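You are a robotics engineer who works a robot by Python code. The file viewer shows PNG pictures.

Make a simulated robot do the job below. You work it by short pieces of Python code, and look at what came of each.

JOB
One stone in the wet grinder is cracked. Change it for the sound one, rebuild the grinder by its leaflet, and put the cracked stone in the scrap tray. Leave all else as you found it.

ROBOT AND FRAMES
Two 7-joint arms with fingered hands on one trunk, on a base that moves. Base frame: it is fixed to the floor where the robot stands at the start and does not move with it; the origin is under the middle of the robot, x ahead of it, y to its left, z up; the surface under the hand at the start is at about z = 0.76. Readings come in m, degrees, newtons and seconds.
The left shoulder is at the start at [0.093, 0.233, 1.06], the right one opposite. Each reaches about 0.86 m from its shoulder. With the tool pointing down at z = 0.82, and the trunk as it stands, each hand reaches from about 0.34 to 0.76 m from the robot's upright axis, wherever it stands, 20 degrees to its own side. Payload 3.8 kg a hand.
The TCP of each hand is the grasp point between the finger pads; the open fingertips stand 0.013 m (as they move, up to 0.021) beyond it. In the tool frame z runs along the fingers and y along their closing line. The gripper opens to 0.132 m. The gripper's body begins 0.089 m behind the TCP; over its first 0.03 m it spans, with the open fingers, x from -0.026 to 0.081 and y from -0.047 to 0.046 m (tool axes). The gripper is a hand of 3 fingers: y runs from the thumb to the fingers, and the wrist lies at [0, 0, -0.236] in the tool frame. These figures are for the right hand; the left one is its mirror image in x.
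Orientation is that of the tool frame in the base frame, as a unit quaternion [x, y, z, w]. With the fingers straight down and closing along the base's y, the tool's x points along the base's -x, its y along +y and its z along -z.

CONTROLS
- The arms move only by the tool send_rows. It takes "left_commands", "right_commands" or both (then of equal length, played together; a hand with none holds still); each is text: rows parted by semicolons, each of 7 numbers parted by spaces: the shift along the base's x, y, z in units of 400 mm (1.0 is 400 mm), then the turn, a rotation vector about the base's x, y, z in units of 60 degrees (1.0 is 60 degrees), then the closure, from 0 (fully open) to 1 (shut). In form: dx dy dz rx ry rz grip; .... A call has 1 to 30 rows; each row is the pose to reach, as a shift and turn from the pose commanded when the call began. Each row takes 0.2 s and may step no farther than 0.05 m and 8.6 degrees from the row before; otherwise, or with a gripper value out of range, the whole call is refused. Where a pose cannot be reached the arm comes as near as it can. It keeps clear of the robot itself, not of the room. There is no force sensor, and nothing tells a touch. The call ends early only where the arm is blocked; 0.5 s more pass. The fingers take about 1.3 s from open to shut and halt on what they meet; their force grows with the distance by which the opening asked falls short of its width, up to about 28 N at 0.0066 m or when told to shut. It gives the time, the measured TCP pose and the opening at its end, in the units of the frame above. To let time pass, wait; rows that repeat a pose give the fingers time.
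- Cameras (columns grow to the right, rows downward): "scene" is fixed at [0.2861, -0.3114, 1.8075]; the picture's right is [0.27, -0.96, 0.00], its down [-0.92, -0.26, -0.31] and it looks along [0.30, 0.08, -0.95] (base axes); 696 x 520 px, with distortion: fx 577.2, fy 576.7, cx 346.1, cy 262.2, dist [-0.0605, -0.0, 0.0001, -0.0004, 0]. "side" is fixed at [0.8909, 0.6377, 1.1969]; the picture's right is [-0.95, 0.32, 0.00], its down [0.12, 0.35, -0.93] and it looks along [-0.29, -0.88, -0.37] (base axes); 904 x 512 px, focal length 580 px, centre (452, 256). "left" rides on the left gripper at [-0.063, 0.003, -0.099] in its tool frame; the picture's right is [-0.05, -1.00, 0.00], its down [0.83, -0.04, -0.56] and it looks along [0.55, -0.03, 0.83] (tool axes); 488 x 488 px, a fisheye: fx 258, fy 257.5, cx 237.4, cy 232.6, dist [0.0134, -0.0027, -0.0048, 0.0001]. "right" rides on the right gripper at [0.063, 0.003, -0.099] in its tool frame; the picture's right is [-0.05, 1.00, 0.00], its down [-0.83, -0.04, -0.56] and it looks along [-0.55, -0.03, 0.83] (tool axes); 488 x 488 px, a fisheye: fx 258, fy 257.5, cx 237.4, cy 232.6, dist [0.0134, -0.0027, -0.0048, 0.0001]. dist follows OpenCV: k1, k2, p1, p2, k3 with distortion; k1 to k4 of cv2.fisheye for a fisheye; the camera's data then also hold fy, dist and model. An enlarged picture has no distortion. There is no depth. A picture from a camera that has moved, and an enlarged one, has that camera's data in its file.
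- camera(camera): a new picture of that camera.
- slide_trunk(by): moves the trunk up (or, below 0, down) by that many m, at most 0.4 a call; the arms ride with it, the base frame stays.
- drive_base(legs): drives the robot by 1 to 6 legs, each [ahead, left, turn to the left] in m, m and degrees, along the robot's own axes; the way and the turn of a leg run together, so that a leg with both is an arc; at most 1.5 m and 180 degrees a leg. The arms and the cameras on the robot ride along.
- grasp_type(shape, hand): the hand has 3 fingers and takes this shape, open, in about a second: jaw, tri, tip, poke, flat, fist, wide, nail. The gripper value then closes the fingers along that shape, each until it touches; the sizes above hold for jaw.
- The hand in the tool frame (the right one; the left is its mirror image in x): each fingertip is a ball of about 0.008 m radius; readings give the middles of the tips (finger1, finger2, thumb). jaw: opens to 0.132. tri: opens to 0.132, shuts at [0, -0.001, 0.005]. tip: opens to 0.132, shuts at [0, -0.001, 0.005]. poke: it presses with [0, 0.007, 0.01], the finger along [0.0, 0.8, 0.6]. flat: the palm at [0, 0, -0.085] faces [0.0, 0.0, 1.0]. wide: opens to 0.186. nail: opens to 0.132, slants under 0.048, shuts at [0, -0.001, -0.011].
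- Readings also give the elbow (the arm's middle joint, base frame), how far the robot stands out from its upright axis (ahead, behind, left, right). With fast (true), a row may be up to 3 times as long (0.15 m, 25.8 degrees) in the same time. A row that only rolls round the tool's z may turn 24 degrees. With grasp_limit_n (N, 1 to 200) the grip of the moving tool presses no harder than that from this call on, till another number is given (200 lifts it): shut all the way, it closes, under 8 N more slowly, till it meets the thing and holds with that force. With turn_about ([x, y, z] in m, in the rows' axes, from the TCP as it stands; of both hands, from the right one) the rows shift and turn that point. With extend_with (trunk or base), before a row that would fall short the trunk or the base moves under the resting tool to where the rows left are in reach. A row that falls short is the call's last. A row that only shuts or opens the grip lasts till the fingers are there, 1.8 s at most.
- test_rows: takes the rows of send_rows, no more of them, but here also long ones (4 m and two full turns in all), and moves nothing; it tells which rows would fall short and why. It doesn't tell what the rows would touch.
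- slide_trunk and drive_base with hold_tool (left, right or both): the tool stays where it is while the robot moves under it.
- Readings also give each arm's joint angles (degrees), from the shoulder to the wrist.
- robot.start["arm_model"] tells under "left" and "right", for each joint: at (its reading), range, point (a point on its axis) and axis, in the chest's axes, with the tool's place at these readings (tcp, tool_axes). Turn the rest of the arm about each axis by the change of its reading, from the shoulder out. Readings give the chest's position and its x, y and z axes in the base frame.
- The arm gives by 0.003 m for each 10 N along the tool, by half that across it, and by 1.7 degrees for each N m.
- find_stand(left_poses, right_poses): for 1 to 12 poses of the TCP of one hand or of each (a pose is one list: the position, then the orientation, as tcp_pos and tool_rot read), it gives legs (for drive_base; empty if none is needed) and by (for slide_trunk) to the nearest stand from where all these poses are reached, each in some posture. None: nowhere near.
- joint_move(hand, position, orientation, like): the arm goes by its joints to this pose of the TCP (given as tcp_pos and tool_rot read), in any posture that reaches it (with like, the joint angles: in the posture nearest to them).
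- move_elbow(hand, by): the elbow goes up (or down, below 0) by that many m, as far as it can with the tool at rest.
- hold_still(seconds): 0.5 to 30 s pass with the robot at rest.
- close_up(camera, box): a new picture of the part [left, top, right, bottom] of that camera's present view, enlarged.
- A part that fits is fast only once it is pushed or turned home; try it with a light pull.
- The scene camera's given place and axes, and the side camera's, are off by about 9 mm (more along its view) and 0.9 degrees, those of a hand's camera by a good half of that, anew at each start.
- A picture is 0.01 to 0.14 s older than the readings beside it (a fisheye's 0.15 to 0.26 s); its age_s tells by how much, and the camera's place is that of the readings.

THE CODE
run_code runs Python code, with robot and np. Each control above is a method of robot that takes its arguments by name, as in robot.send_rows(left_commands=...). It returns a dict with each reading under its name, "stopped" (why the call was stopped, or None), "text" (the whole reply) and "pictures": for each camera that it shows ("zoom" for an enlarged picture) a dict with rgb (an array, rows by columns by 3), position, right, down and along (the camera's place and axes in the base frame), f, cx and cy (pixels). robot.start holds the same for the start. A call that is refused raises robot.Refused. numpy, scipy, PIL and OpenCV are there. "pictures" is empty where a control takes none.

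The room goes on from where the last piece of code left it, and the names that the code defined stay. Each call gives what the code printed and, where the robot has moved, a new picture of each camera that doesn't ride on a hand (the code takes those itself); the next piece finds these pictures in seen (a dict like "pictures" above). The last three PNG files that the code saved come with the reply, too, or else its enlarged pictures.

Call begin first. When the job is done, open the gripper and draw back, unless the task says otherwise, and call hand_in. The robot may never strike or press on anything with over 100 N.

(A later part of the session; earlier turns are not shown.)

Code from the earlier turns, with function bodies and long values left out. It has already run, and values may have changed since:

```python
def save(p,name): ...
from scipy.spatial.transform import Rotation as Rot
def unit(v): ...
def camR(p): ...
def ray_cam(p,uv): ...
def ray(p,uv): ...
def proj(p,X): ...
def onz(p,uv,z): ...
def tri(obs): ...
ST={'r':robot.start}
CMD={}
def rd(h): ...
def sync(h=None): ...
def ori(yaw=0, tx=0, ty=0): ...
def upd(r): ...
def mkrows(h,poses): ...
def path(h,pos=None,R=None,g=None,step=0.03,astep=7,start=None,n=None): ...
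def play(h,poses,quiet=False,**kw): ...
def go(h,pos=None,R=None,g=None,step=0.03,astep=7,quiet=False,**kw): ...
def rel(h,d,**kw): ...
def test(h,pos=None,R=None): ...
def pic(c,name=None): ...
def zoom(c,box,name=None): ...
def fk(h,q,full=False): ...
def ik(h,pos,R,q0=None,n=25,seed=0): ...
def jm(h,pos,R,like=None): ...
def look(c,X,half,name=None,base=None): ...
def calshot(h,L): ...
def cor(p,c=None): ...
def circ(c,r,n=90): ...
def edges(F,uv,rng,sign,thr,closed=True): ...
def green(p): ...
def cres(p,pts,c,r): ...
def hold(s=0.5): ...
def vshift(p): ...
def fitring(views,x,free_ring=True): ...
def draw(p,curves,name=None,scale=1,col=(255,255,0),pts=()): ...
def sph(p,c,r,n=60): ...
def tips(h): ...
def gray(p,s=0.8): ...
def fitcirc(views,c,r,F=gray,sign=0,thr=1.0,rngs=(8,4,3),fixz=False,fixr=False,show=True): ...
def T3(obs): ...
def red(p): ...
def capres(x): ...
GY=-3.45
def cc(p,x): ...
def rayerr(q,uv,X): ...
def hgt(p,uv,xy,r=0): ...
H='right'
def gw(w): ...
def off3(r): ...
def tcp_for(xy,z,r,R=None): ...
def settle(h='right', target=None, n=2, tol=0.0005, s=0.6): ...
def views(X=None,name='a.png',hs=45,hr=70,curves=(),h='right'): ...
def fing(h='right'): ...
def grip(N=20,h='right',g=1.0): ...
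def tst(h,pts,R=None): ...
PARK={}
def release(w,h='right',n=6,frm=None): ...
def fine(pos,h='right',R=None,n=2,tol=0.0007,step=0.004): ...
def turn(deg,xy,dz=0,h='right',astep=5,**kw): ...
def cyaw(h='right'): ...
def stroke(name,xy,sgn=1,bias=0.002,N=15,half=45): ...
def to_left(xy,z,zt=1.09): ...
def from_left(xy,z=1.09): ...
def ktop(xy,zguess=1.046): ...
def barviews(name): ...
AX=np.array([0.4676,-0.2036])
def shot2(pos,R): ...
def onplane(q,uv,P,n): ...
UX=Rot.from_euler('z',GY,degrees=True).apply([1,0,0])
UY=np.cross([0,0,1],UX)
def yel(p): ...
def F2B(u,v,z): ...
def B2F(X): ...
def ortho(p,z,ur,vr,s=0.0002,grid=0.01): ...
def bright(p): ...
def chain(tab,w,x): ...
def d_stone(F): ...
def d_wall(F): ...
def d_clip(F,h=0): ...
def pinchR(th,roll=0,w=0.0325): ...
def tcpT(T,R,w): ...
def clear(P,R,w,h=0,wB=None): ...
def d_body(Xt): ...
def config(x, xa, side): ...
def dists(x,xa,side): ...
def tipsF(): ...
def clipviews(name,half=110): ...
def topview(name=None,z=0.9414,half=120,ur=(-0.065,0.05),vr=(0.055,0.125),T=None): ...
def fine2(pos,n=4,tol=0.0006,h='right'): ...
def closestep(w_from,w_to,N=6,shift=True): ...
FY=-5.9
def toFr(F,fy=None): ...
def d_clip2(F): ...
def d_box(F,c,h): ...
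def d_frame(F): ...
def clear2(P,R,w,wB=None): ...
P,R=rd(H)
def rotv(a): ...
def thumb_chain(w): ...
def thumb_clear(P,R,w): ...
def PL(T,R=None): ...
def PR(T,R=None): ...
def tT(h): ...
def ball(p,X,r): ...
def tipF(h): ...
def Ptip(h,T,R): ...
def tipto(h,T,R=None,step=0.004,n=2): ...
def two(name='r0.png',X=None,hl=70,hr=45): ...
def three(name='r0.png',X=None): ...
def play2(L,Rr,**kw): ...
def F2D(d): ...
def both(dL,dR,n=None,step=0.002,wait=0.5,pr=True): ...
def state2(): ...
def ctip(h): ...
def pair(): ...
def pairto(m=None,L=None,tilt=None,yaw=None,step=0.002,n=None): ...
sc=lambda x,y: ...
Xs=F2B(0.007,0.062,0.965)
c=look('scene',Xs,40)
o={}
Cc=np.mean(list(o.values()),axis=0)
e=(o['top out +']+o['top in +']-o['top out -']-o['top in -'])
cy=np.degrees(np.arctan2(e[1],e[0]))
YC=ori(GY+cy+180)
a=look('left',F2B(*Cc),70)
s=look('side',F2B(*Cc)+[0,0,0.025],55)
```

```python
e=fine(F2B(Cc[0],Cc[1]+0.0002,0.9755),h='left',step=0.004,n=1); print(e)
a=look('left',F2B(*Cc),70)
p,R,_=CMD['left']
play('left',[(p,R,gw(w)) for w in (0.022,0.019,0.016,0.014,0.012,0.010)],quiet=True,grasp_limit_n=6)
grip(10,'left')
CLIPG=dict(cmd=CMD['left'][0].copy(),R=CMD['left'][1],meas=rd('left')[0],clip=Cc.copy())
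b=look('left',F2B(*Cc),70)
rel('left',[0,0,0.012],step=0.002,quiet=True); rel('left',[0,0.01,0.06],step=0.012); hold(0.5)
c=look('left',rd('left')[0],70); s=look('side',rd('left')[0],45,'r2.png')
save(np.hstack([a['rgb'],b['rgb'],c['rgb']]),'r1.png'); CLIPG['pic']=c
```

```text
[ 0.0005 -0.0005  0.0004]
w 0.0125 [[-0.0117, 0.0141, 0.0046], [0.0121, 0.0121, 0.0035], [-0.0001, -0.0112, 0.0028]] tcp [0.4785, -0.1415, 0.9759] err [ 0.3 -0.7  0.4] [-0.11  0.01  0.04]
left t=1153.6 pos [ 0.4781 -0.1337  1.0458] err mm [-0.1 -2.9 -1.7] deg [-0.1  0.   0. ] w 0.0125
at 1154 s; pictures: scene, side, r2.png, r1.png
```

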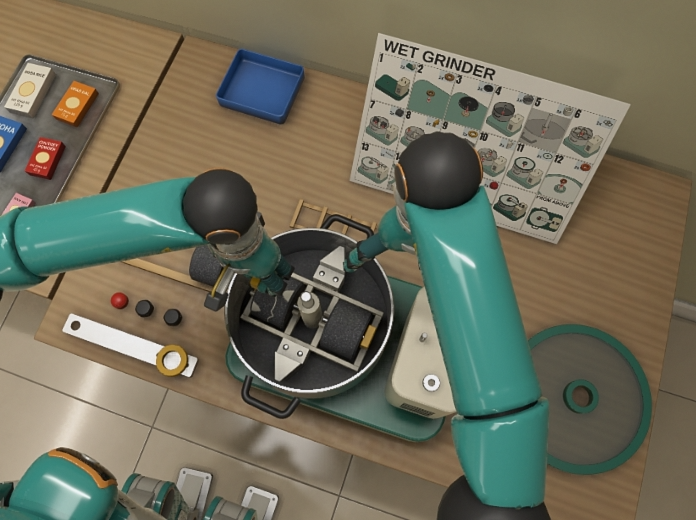

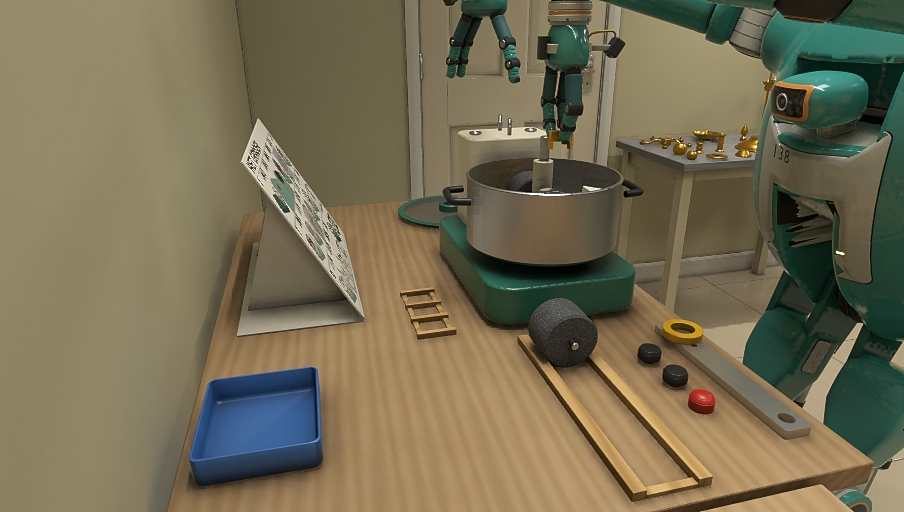

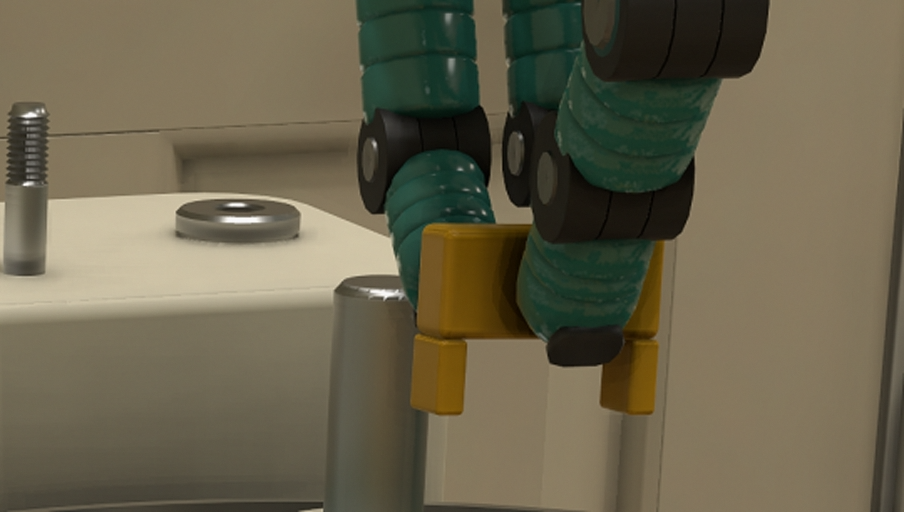

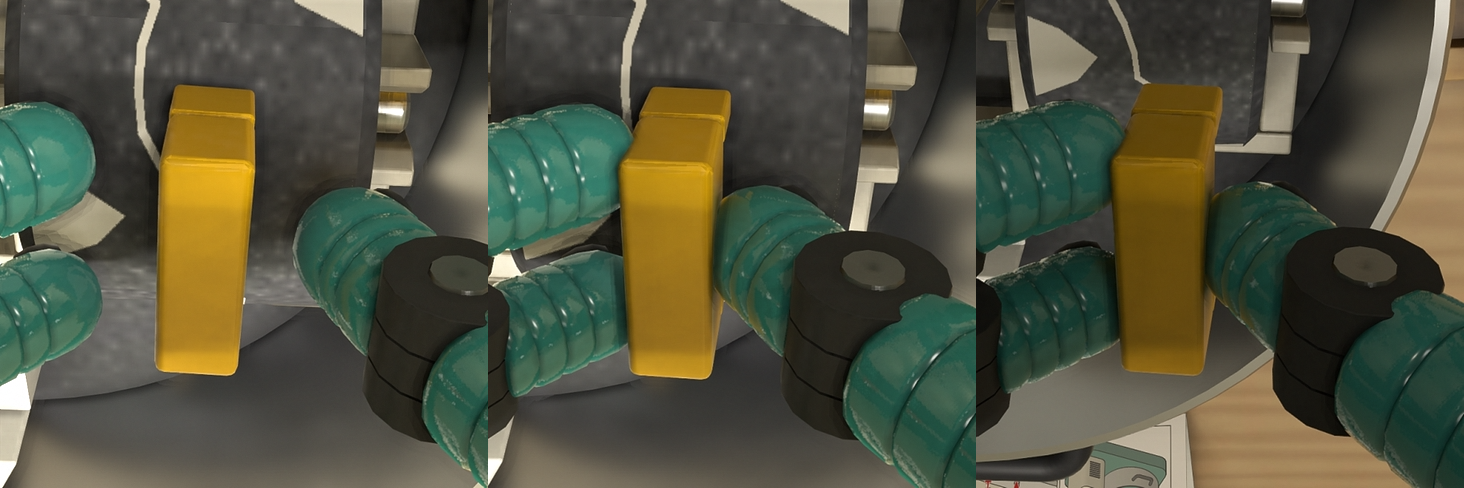

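```python
go('left',[0.46,0.0,1.06],step=0.03,quiet=True)
go('left',[0.44,0.238,1.0],ori(176),step=0.03,quiet=True)
go('left',[0.44,0.238,0.83],step=0.025,quiet=True)
print(fine([0.44,0.238,0.792],h='left',step=0.008,n=1), ST['r']['left_joint angles'])
a=look('left',rd('left')[0],120); s=look('side',rd('left')[0],60)
save(np.hstack([a['rgb'],s['rgb'][:488,150:750]]),'r1.png')
```

```text
[-0.0001 -0.0004 -0.0013] [68.2, 61.1, -75.0, 101.7, -103.4, 73.2, 142.3]
at 1163 s; pictures: scene, side, r1.png
```

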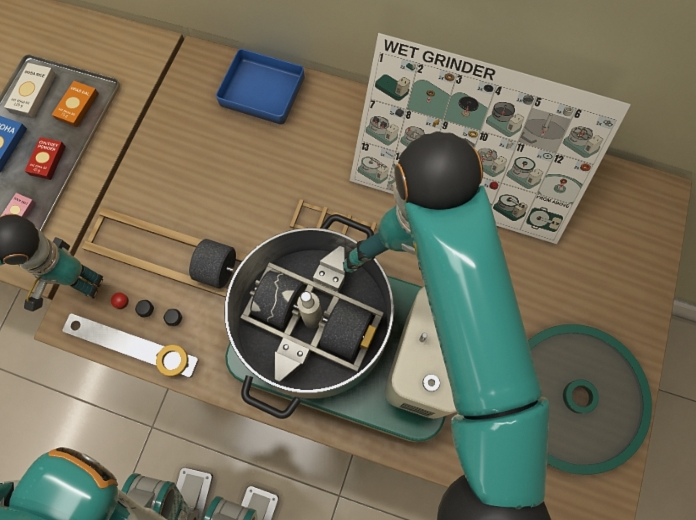

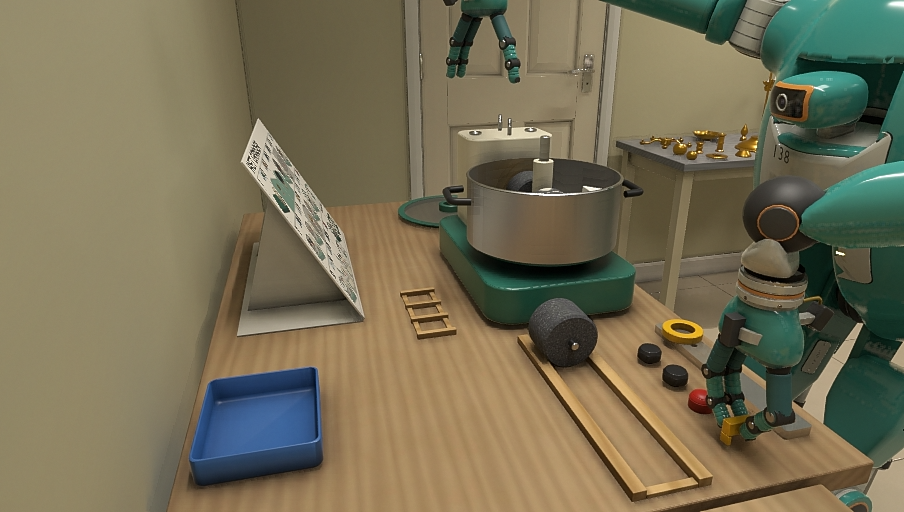

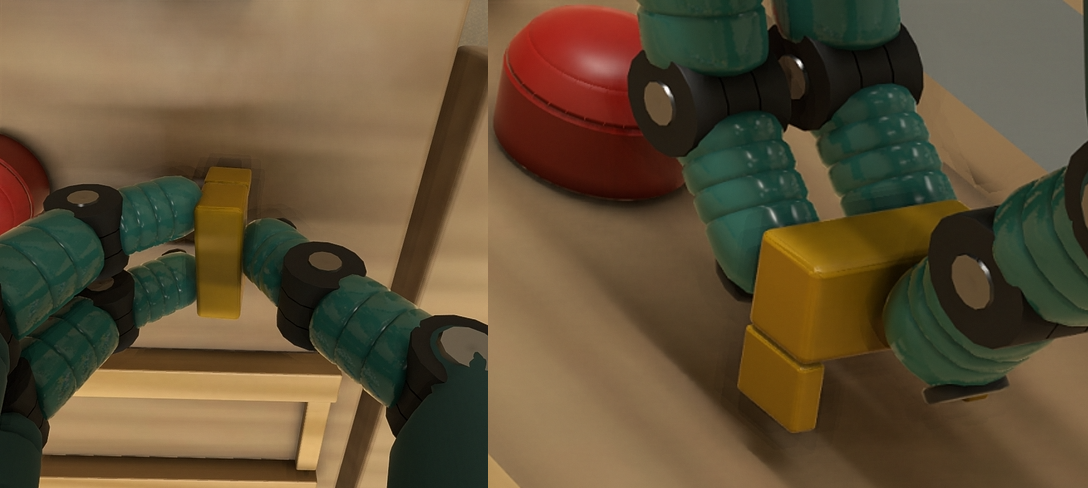

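```python
Xp=np.array([0.44,0.238,0.775]); ims=[]
for z in (0.786,0.7843,0.7828):
    go('left',CMD['left'][0]+[0,0,z-rd('left')[0][2]],step=0.001,quiet=True); hold(0.6); print(rd('left')[0])
    ims.append(look('side',Xp,40)['rgb'][:,150:650])
release(0.026,'left',n=8)
ims.append(look('side',Xp,40)['rgb'][:,150:650])
save(np.vstack([np.hstack(ims[:2]),np.hstack(ims[2:])]),'r1.png')
PARK['clip']=dict(cmd=CMD['left'][0].copy(),R=CMD['left'][1],meas=rd('left')[0],pic=look('left',rd('left')[0],70))
rel('left',[0,0,0.04],step=0.008,quiet=True); rel('left',[0,0,0.12],step=0.03)
```

```text
[0.4394 0.2379 0.7857]
[0.4405 0.238  0.786 ]
[0.4406 0.2378 0.783 ]
left t=1173.4 pos [0.4399 0.2395 0.9433] err mm [-0.3 -0.6  1.3] deg [-0.2  0.2 -0.1] w 0.0276
at 1173 s; pictures: scene, side, r1.png
```

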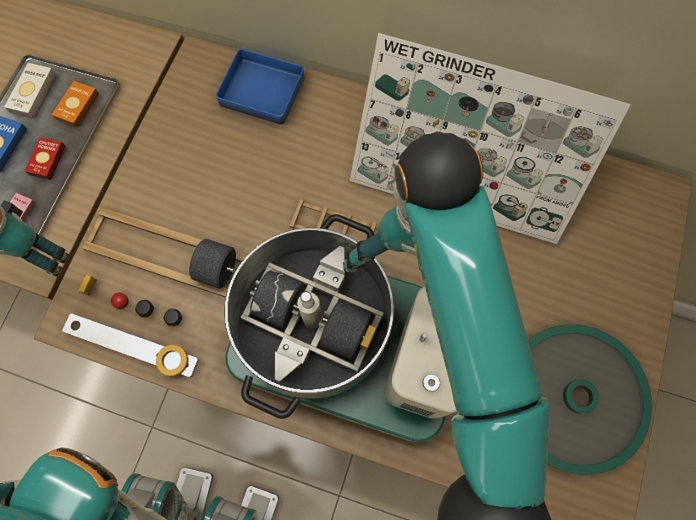

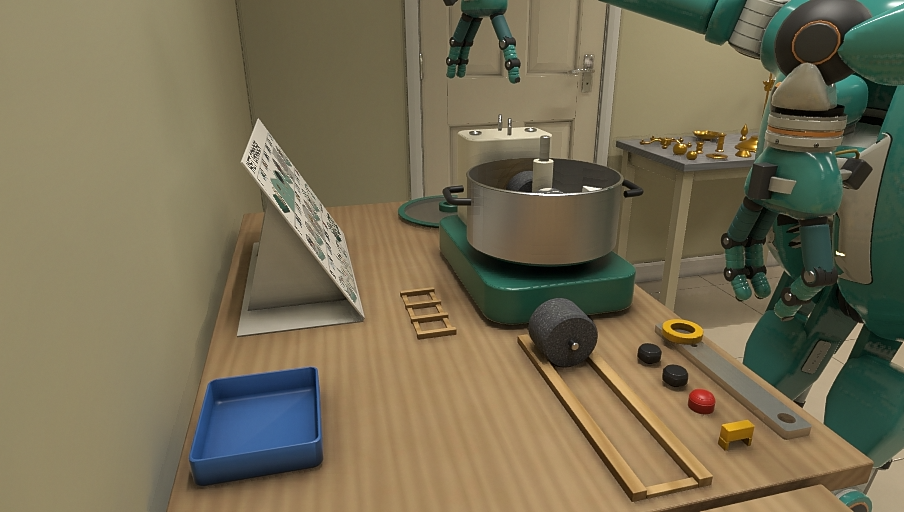

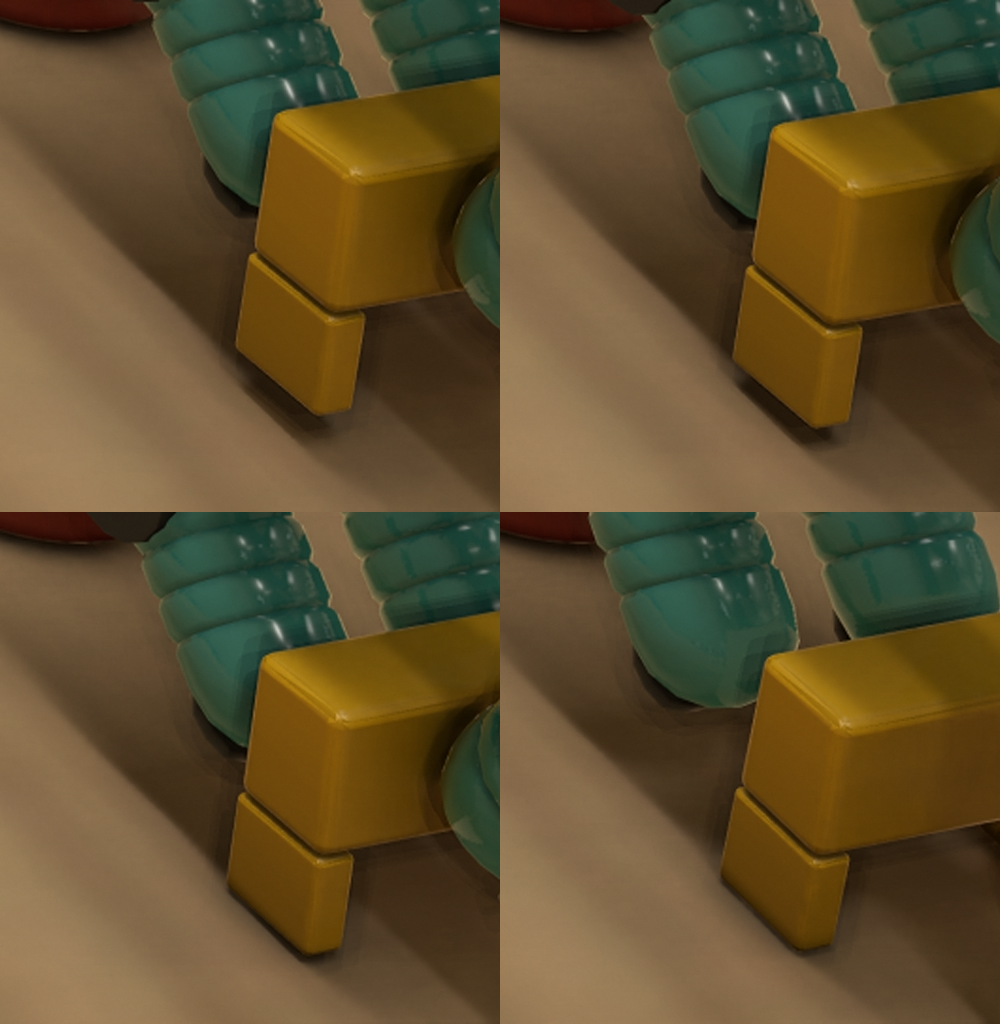

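```python
c=look('scene',F2B(0,0,0.91),95)
def rotF(F,fy): return Rot.from_euler('z',fy,degrees=True).apply(F)
def FB(F): F=np.atleast_2d(F); return np.r_[AX,0]+F[:,:1]*UX+F[:,1:2]*UY+F[:,2:3]*np.array([0,0,1.])
def seg(a,b,n=60): return np.linspace(a,b,n)
def frame_curves(fy,du=0.0009,dv=0.0):
    C=[]
    for u in (-0.05,-0.044,0.044,0.05): C.append(seg([u,-0.102,0.904],[u,0.102,0.904],120))
    t=np.linspace(-1.6,1.6,60)
    for v in (0.033,0.086,-0.033,-0.086): C.append(np.c_[0.04*np.sin(t),np.full(60,v),0.9135+0.04*np.cos(t)])
    return [FB(rotF(x,fy)+[du,dv,0]) for x in C]
draw(c,frame_curves(FY),'r0.png',scale=1.5); SC1=c
Xsp=np.array([0.535,0.017,0.80])
s=look('side',Xsp,70); c2=look('scene',Xsp,55)
save(np.hstack([s['rgb'][:,150:750],c2['rgb'][:512]]),'r1.png')
```

```text
at 1173 s; pictures: r0.png, r1.png
```

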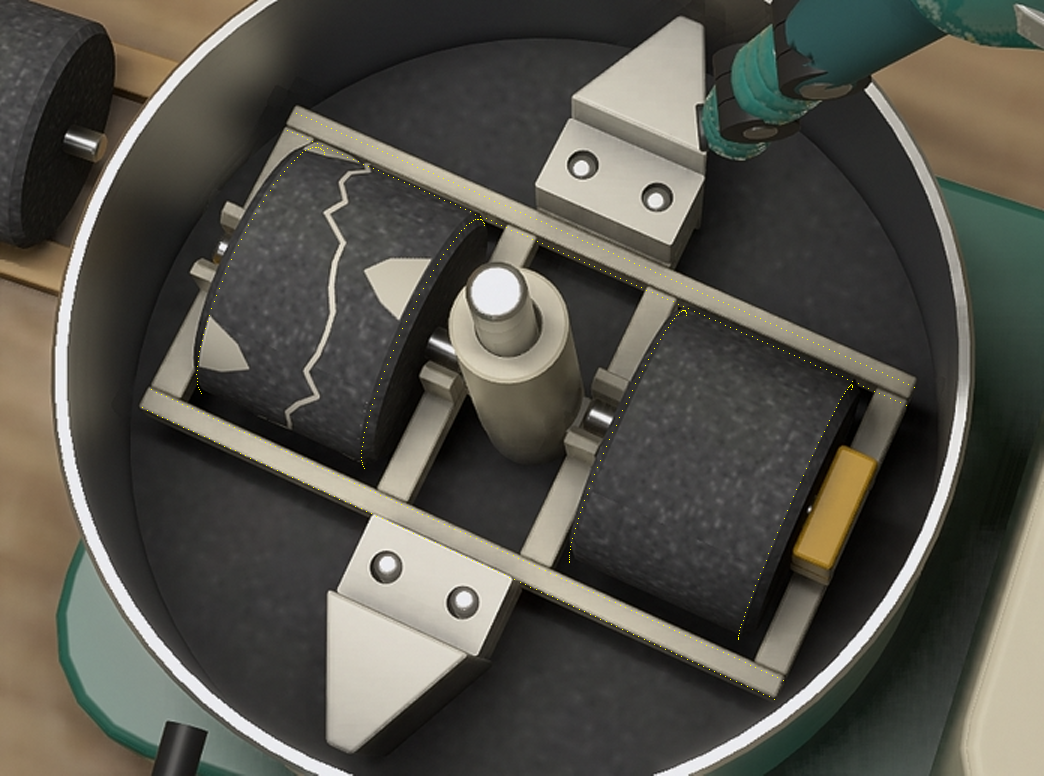

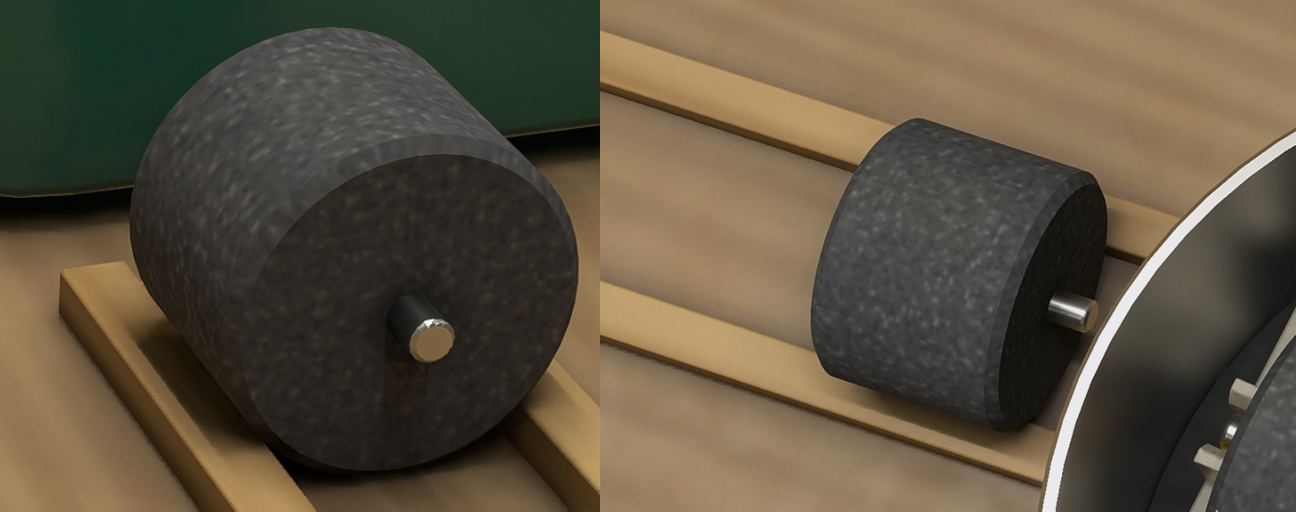

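```python
A1=onz(cor(s),(582,341),0.7985); A2=onz(cor(c2),(491,317),0.7985); print(A1,A2,np.linalg.norm(A1-A2),np.degrees(np.arctan2(-(A1-A2)[0],(A1-A2)[1])))
def stone_curves(C,yaw,r=0.04,hl=0.0295,al=0.045):
    ax=np.array([-np.sin(np.radians(yaw)),np.cos(np.radians(yaw)),0]); ux=np.array([ax[1],-ax[0],0]); t=np.linspace(0,2*np.pi,150); cir=np.outer(np.cos(t),ux)+np.outer(np.sin(t),[0,0,1])
    return [C+ax*d+cir*rr for d,rr in ((hl-0.003,r),(-hl+0.003,r),(hl,r-0.003),(-hl,r-0.003),(al,0.00475),(-al,0.00475))]
SP=(A1+A2)/2; print(SP)
save(np.hstack([draw(s,stone_curves(SP,GY))[:,150:750],draw(c2,stone_curves(SP,GY))[:512]]),'r1.png')
```

```text
[0.5384 0.0531 0.7985] [ 0.5334 -0.0281  0.7985] 0.08134682325114323 -3.512151208722686
[0.5359 0.0125 0.7985]
at 1173 s; pictures: r1.png
```

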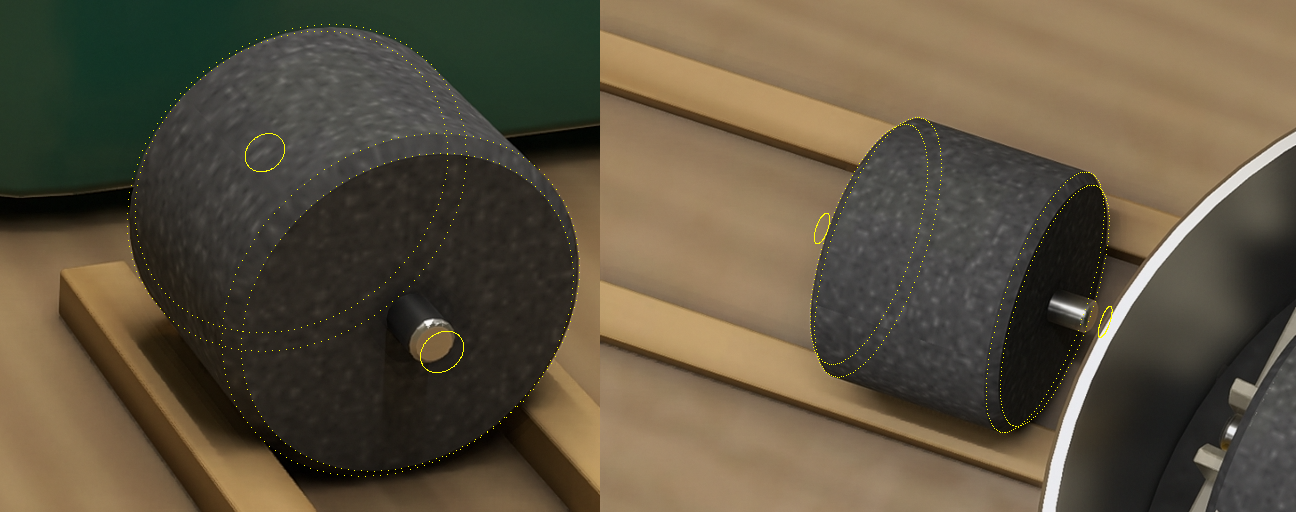

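```python
ST_F=rotF([0,0.0595,0.9135],FY)+[0.0009,0,0]; STB=F2B(*ST_F); YS=ori(GY+FY+90); print(STB)
go('left',[0.45,0.12,1.07],ori(130),g=gw(0.10),step=0.03,quiet=True,grasp_limit_n=28)
go('left',[STB[0],STB[1],1.06],YS,step=0.03,quiet=True)
print(fine([STB[0],STB[1],0.975],h='left',step=0.012,n=1),ST['r']['left_gripper_width'],ST['r']['left_joint angles'])
a=pic('left'); c=look('scene',STB,60); s=look('side',STB+[0,0,0.06],70)
save(np.hstack([a['rgb'],c['rgb'][:488,80:620],s['rgb'][:488,200:700]]),'r1.png')
```

```text
[ 0.4782 -0.1449  0.9135]
[ 0.     -0.0005 -0.0009] 0.1002 [105.7, 4.7, -71.8, 50.0, -88.8, 91.8, 57.4]
at 1181 s; pictures: scene, side, r1.png
```

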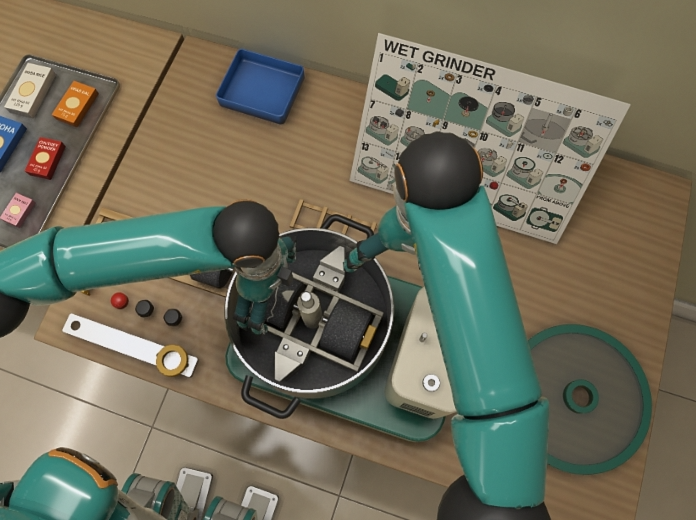

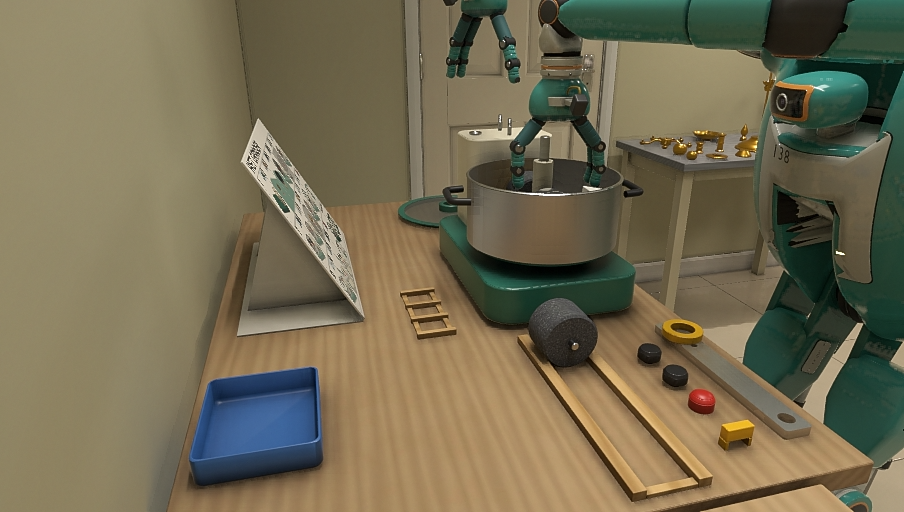

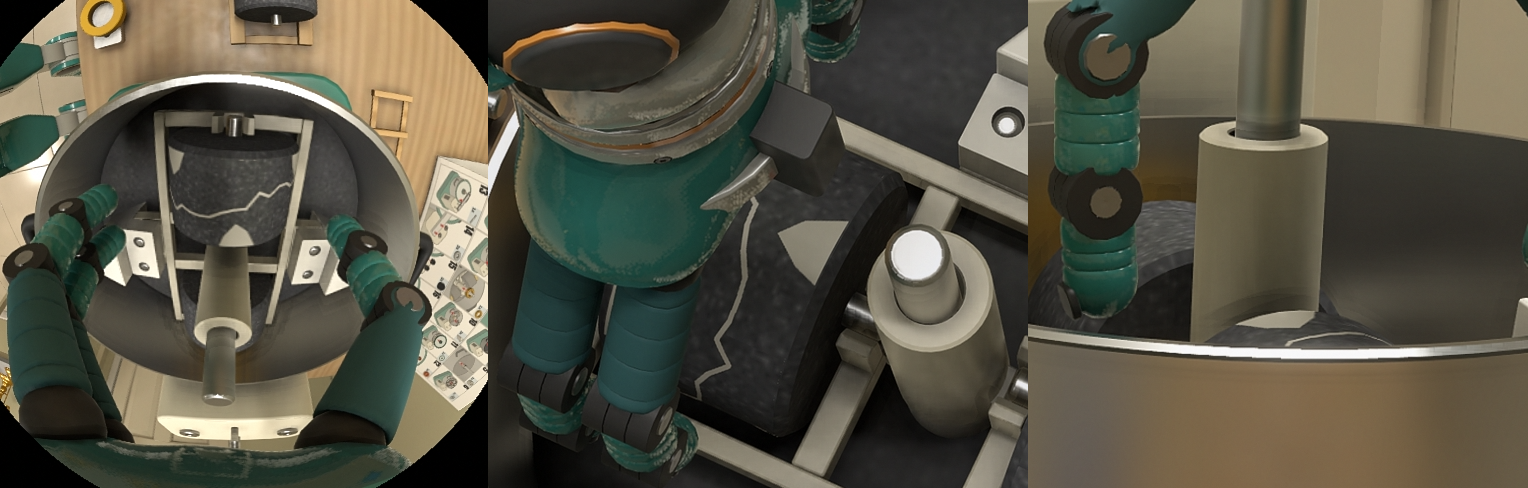

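```python
print(fine([STB[0],STB[1],0.9232],h='left',step=0.006,n=2))
a=pic('left'); print((toFr(B2F(tips('left')))*1000).round(1))
p,R,_=CMD['left']
play('left',[(p,R,gw(w)) for w in (0.094,0.088,0.084,0.081,0.078)],quiet=True,grasp_limit_n=28)
grip(28,'left'); b=pic('left')
STG=dict(cmd=CMD['left'][0].copy(),meas=rd('left')[0],pic=b,z1=look('left',F2B(*rotF([0,0.095,0.9135],FY)),70))
rel('left',[0,0,0.006],step=0.0015); hold(0.6); fing('left')
c=pic('left'); z2=look('left',F2B(*rotF([0,0.095,0.9195],FY)),70)
save(np.hstack([a['rgb'],b['rgb'],c['rgb']]),'r1.png'); save(np.hstack([STG['z1']['rgb'],z2['rgb']]),'r2.png')
```

```text
[ 0.      0.0013 -0.0016]
[[-57.   72.7 916.8]
 [-57.2  49.2 916.6]
 [ 59.6  61.  917.7]]
w 0.0722 [[-0.0119, 0.0441, 0.0039], [0.0115, 0.0445, 0.0047], [0.0001, -0.0462, 0.0046]] tcp [0.4779, -0.144, 0.9216] err [ 0.4 -1.7 -1. ] [0.19 0.31 0.27]
left t=1190.8 pos [ 0.4787 -0.1445  0.9264] err mm [ 1.2 -2.2 -2.2] deg [0.3 0.4 0.1] w 0.0723
w 0.0723 [[-0.0119, 0.0441, 0.0039], [0.0115, 0.0445, 0.0047], [0.0001, -0.0462, 0.0046]] tcp [0.4789, -0.1445, 0.9261] err [ 1.4 -2.2 -2.5] [0.28 0.38 0.11]
at 1191 s; pictures: scene, side, r1.png, r2.png
```

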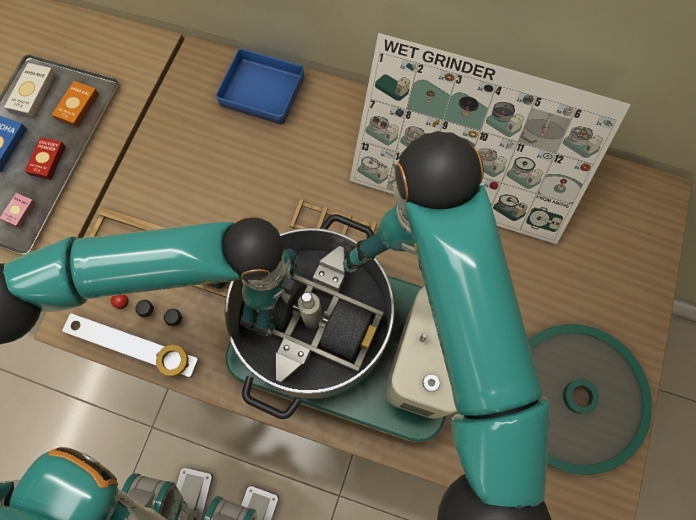

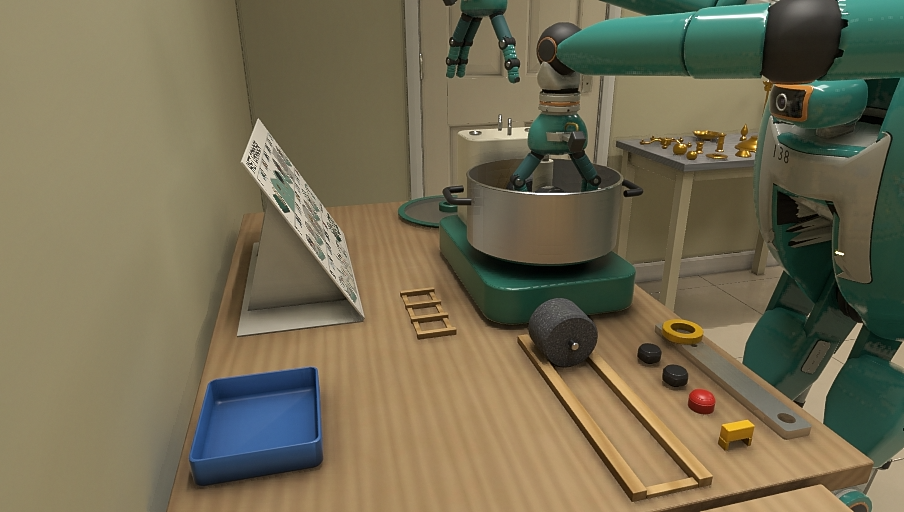

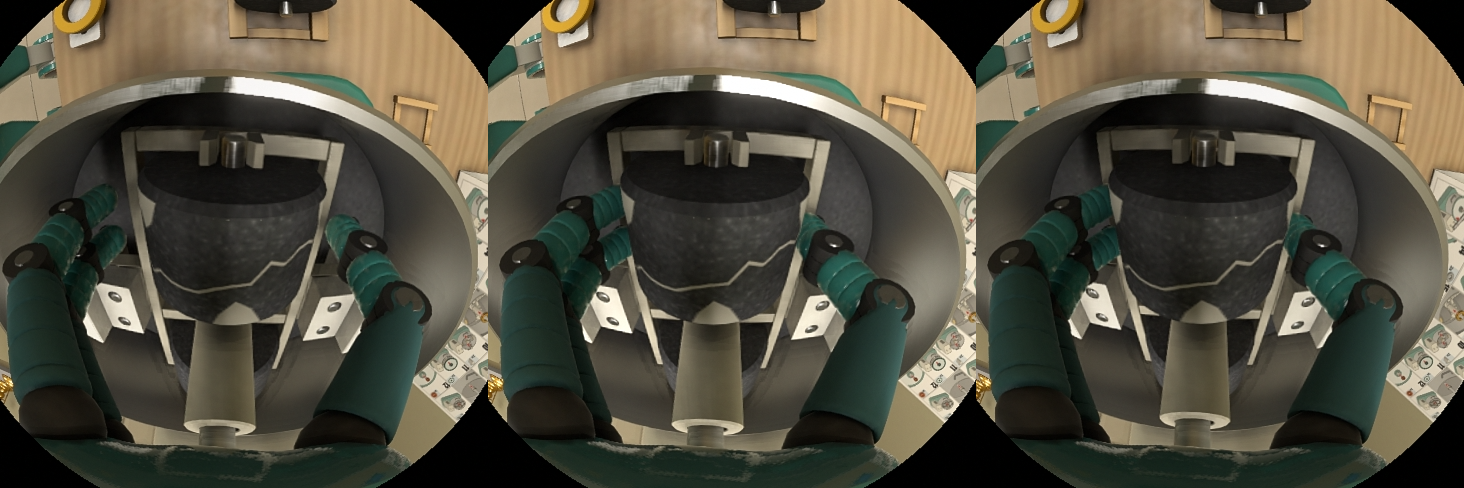

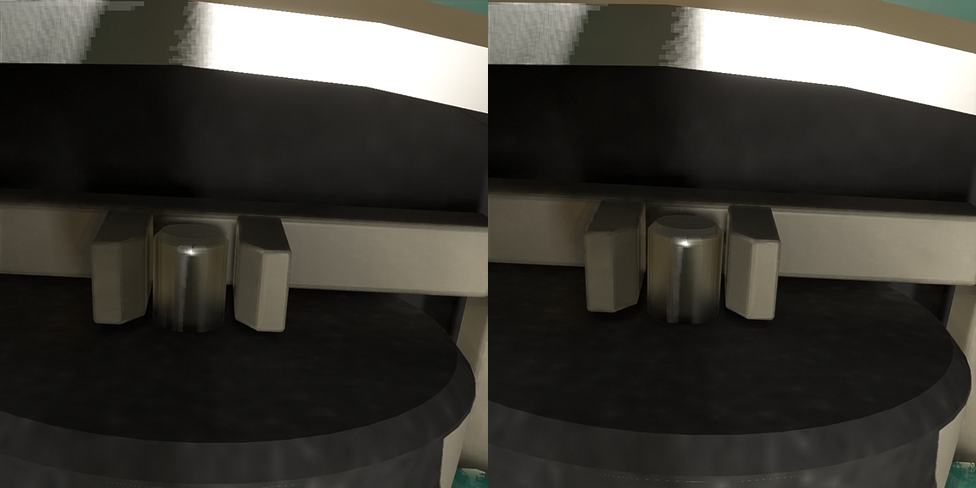

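```python
rel('left',[0,0,0.016],step=0.002,quiet=True); hold(0.4)
a=pic('left')
rel('left',[0,0,0.03],step=0.004,quiet=True)
rel('left',UY*0.006+[0,0,0.02],step=0.006,quiet=True)
rel('left',UY*0.004+[0,0,0.05],step=0.012); hold(0.6); fing('left')
b=pic('left'); P=rd('left')[0]
s=look('side',P,70); c=look('scene',F2B(0,0.03,0.92),70)
save(np.hstack([a['rgb'],b['rgb']]),'r1.png'); save(np.hstack([draw(s,stone_curves(P-[0,0,0.008],GY+FY,r=0.0395,al=0.0407))[:,150:750],c['rgb'][:512]]),'r2.png')
STG['inhand']=b
```

```text
Traceback (most recent call last):
  File "code130", line 2, in <module>
    rel('left',[0,0,0.016],step=0.002,quiet=True); hold(0.4)
                                                   ~~~~^^^^^
  File "code15", line 2, in hold
    def hold(s=0.5): return upd(robot.hold_still(seconds=s))
                                ~~~~~~~~~~~~~~~~^^^^^^^^^^^
Refused: 0.4 is not a number from 0.5 to 30
at 1193 s; pictures: scene, side
```

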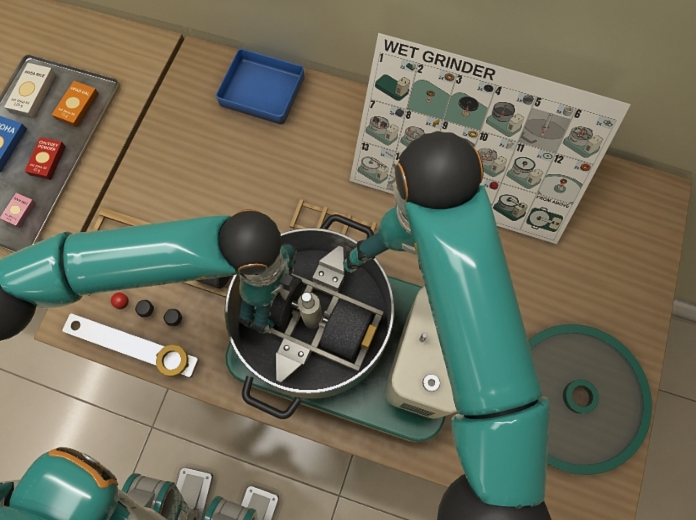

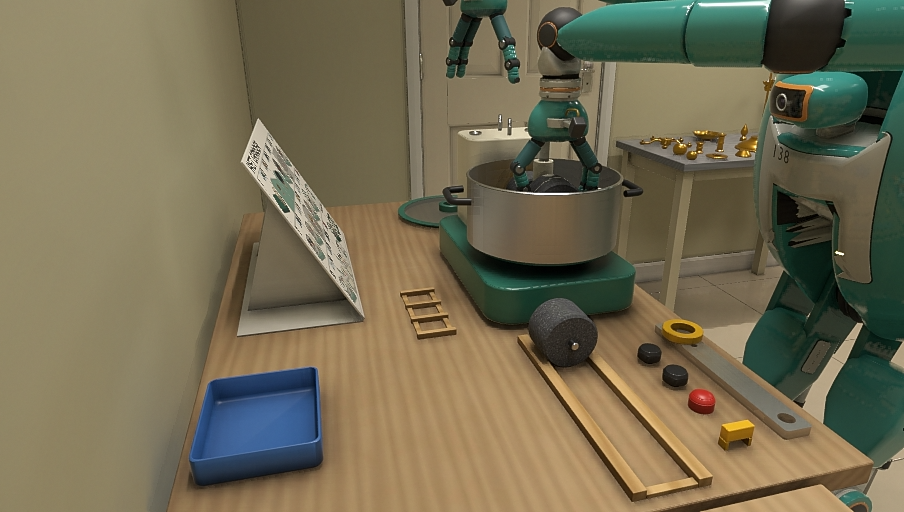

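```python
hold(0.5); a=pic('left'); STG['up22']=a; STG['up22meas']=rd('left')[0]; STG['up22cmd']=CMD['left'][0].copy()
rel('left',[0,0,0.03],step=0.004,quiet=True)
rel('left',UY*0.006+[0,0,0.02],step=0.006,quiet=True)
rel('left',UY*0.004+[0,0,0.05],step=0.012); hold(0.6); fing('left')
b=pic('left'); P=rd('left')[0]
s=look('side',P,70); c=look('scene',F2B(0,0.03,0.92),70)
save(np.hstack([a['rgb'],b['rgb']]),'r1.png'); save(np.hstack([draw(s,stone_curves(P-[0,0,0.008],GY+FY,r=0.0395,al=0.0407))[:,150:750],c['rgb'][:512]]),'r2.png')
STG['inhand']=b
```

```text
left t=1198.3 pos [ 0.48   -0.1349  1.0455] err mm [ 1.8 -2.6  0.9] deg [0.3 0.4 0.1] w 0.0723
w 0.0723 [[-0.0119, 0.0441, 0.0039], [0.0115, 0.0445, 0.0047], [0.0001, -0.0462, 0.0046]] tcp [0.4802, -0.1347, 1.0453] err [ 2.  -2.4  0.7] [0.28 0.38 0.11]
at 1199 s; pictures: scene, side, r1.png, r2.png
```

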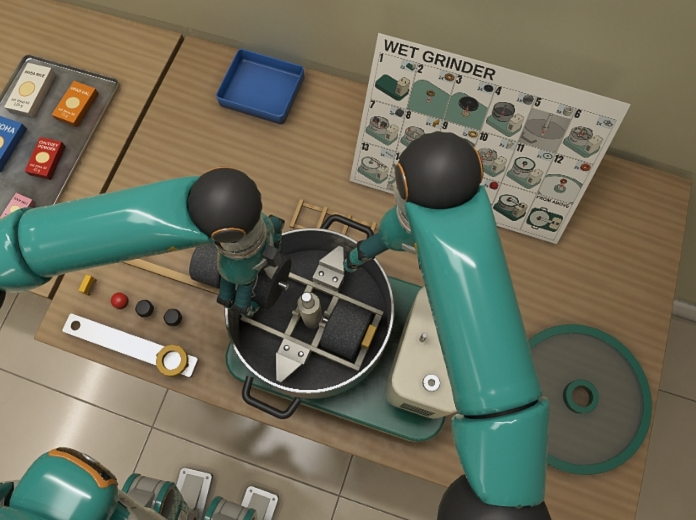

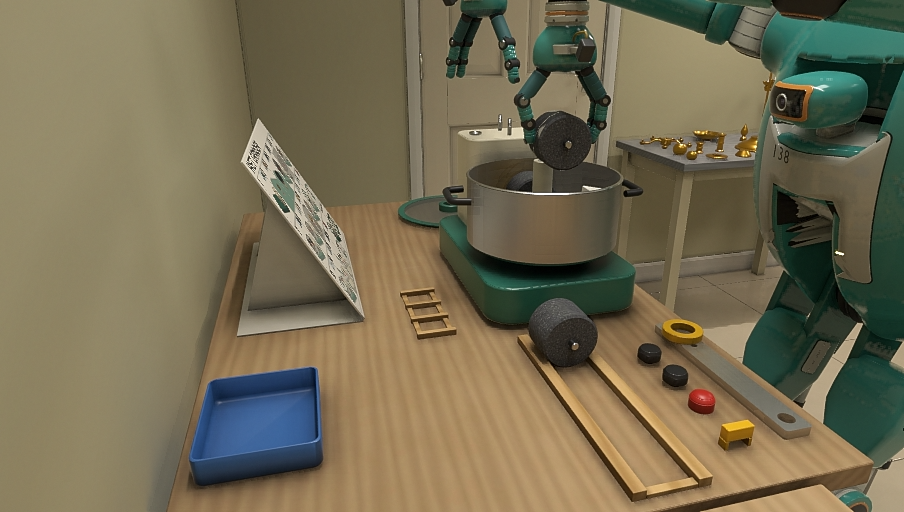

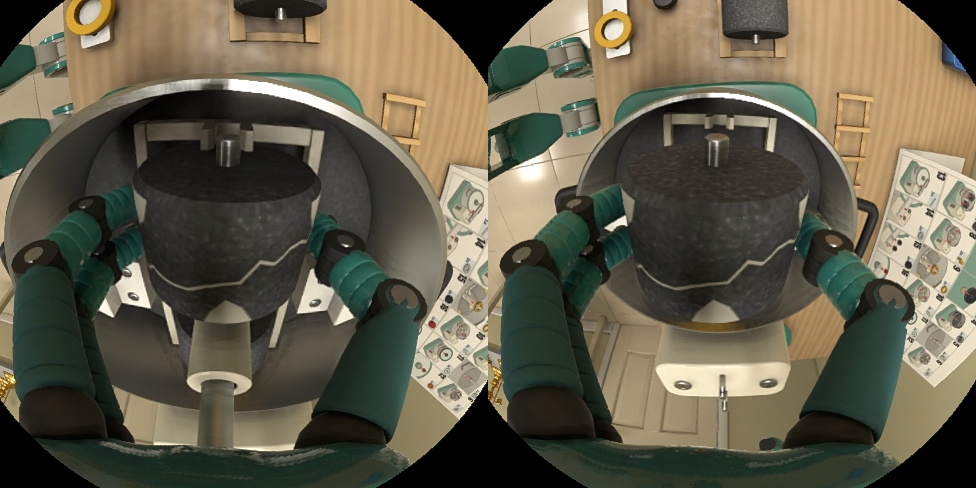

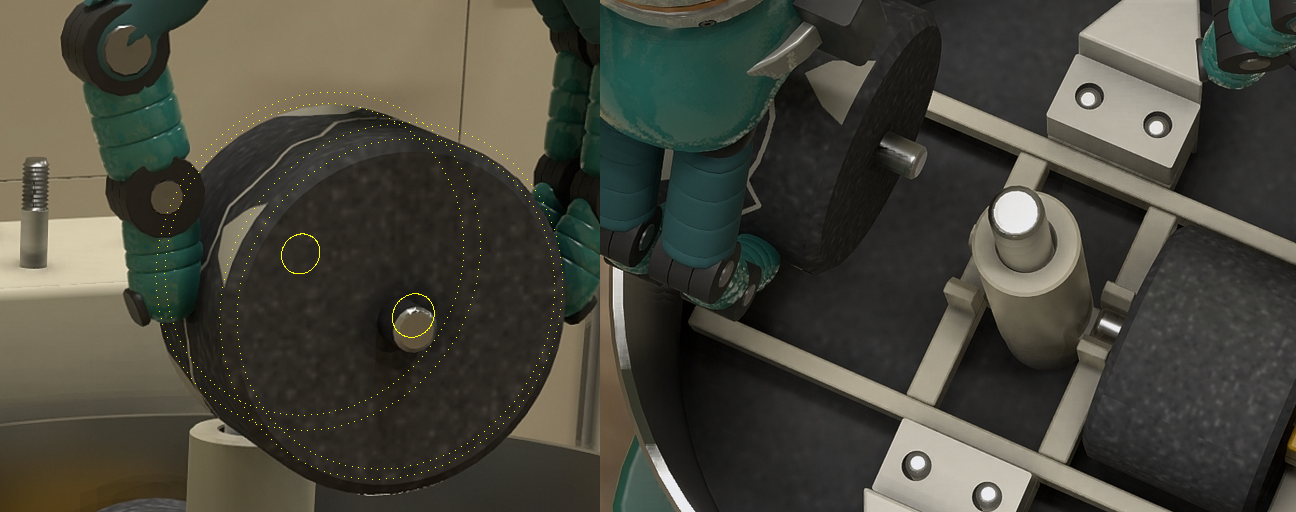

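```python
CK=np.array([0.5359,0.0125,0])+UY*0.16; print(CK)
go('left',[0.50,0.0,1.05],ori(GY+90),step=0.015,quiet=True)
go('left',[CK[0],CK[1],1.0],step=0.015,quiet=True)
go('left',[CK[0],CK[1],0.85],step=0.015,quiet=True)
print(fine([CK[0],CK[1],0.826],h='left',step=0.005,n=1))
a=pic('left'); s=look('side',np.r_[CK[:2],0.80],75)
save(np.hstack([a['rgb'],draw(s,stone_curves(np.r_[CK[:2],0.8145],GY,r=0.0395,al=0.0407))[:488,100:800]]),'r1.png')
```

```text
[0.5455 0.1722 0.    ]
[-0.0001 -0.001  -0.0003]
at 1210 s; pictures: scene, side, r1.png
```

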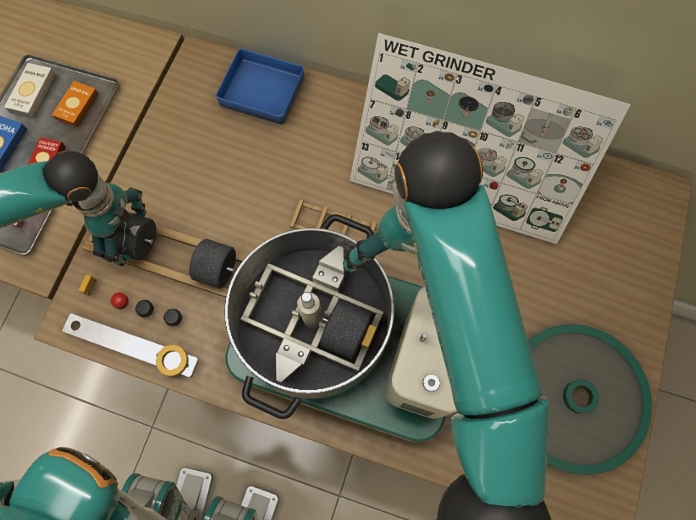

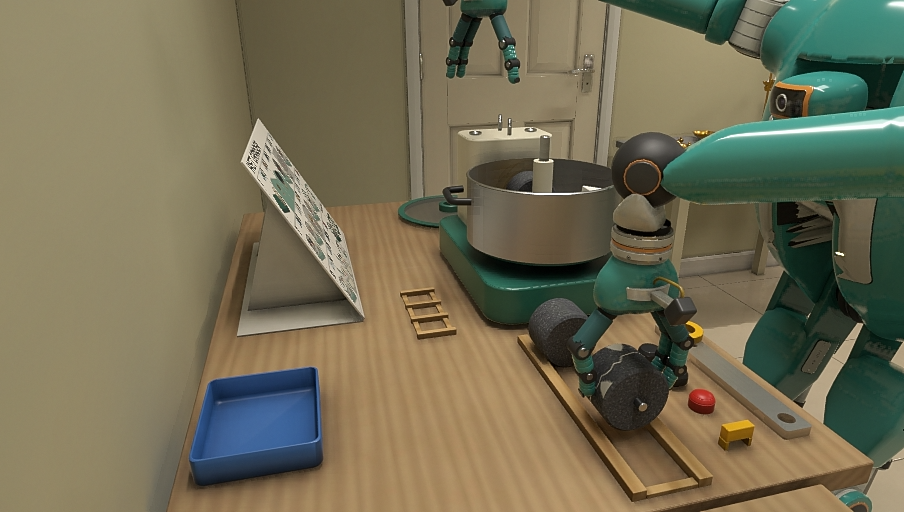

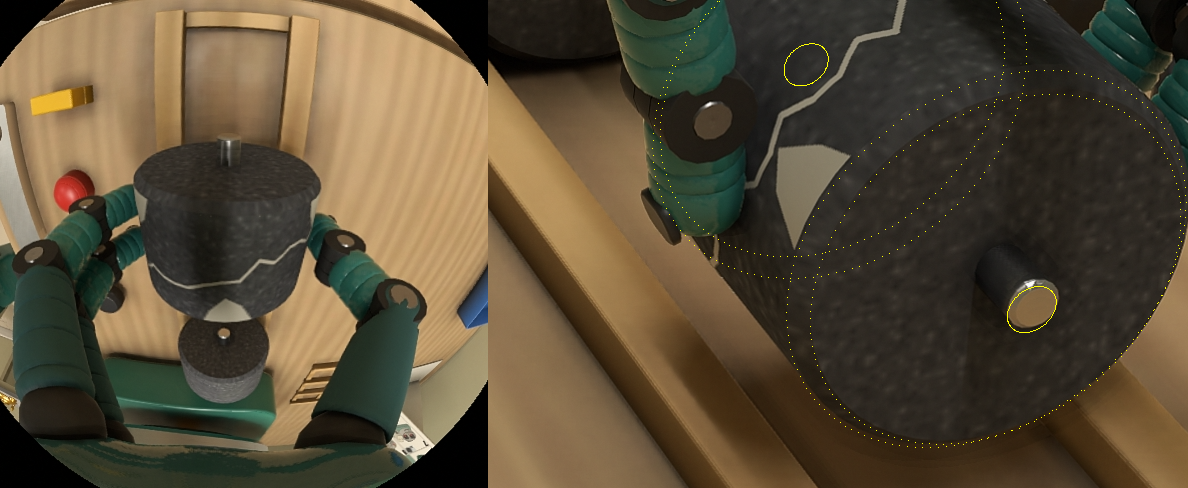

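```python
rel('left',[0,0,-0.013],step=0.002,quiet=True); hold(0.5); print(rd('left')[0])
rel('left',[0,0,-0.0055],step=0.001,quiet=True); hold(0.6); print(rd('left')[0])
s1=look('side',np.r_[CK[:2],0.80],75)
release(0.10,'left',n=8)
s2=look('side',np.r_[CK[:2],0.80],75)
PARK['cracked']=dict(cmd=CMD['left'][0].copy(),R=CMD['left'][1],meas=rd('left')[0])
cv=stone_curves(np.r_[CK[:2],0.7985],GY,r=0.0395,al=0.0407)
save(np.hstack([draw(s1,cv)[:,150:850],draw(s2,cv)[:,150:850]]),'r1.png')
rel('left',[0,0,0.075],step=0.012,quiet=True)
go('left',[0.5356,0.0134,0.885],step=0.02,quiet=True)
print(fine([0.5356,0.0130,0.85],h='left',step=0.01,n=1))
pic('left','r2.png');
```

```text
[0.5457 0.1705 0.8141]
[0.5451 0.171  0.8095]
[-0.0007 -0.0001 -0.0001]
at 1224 s; pictures: scene, side, r1.png, r2.png
```

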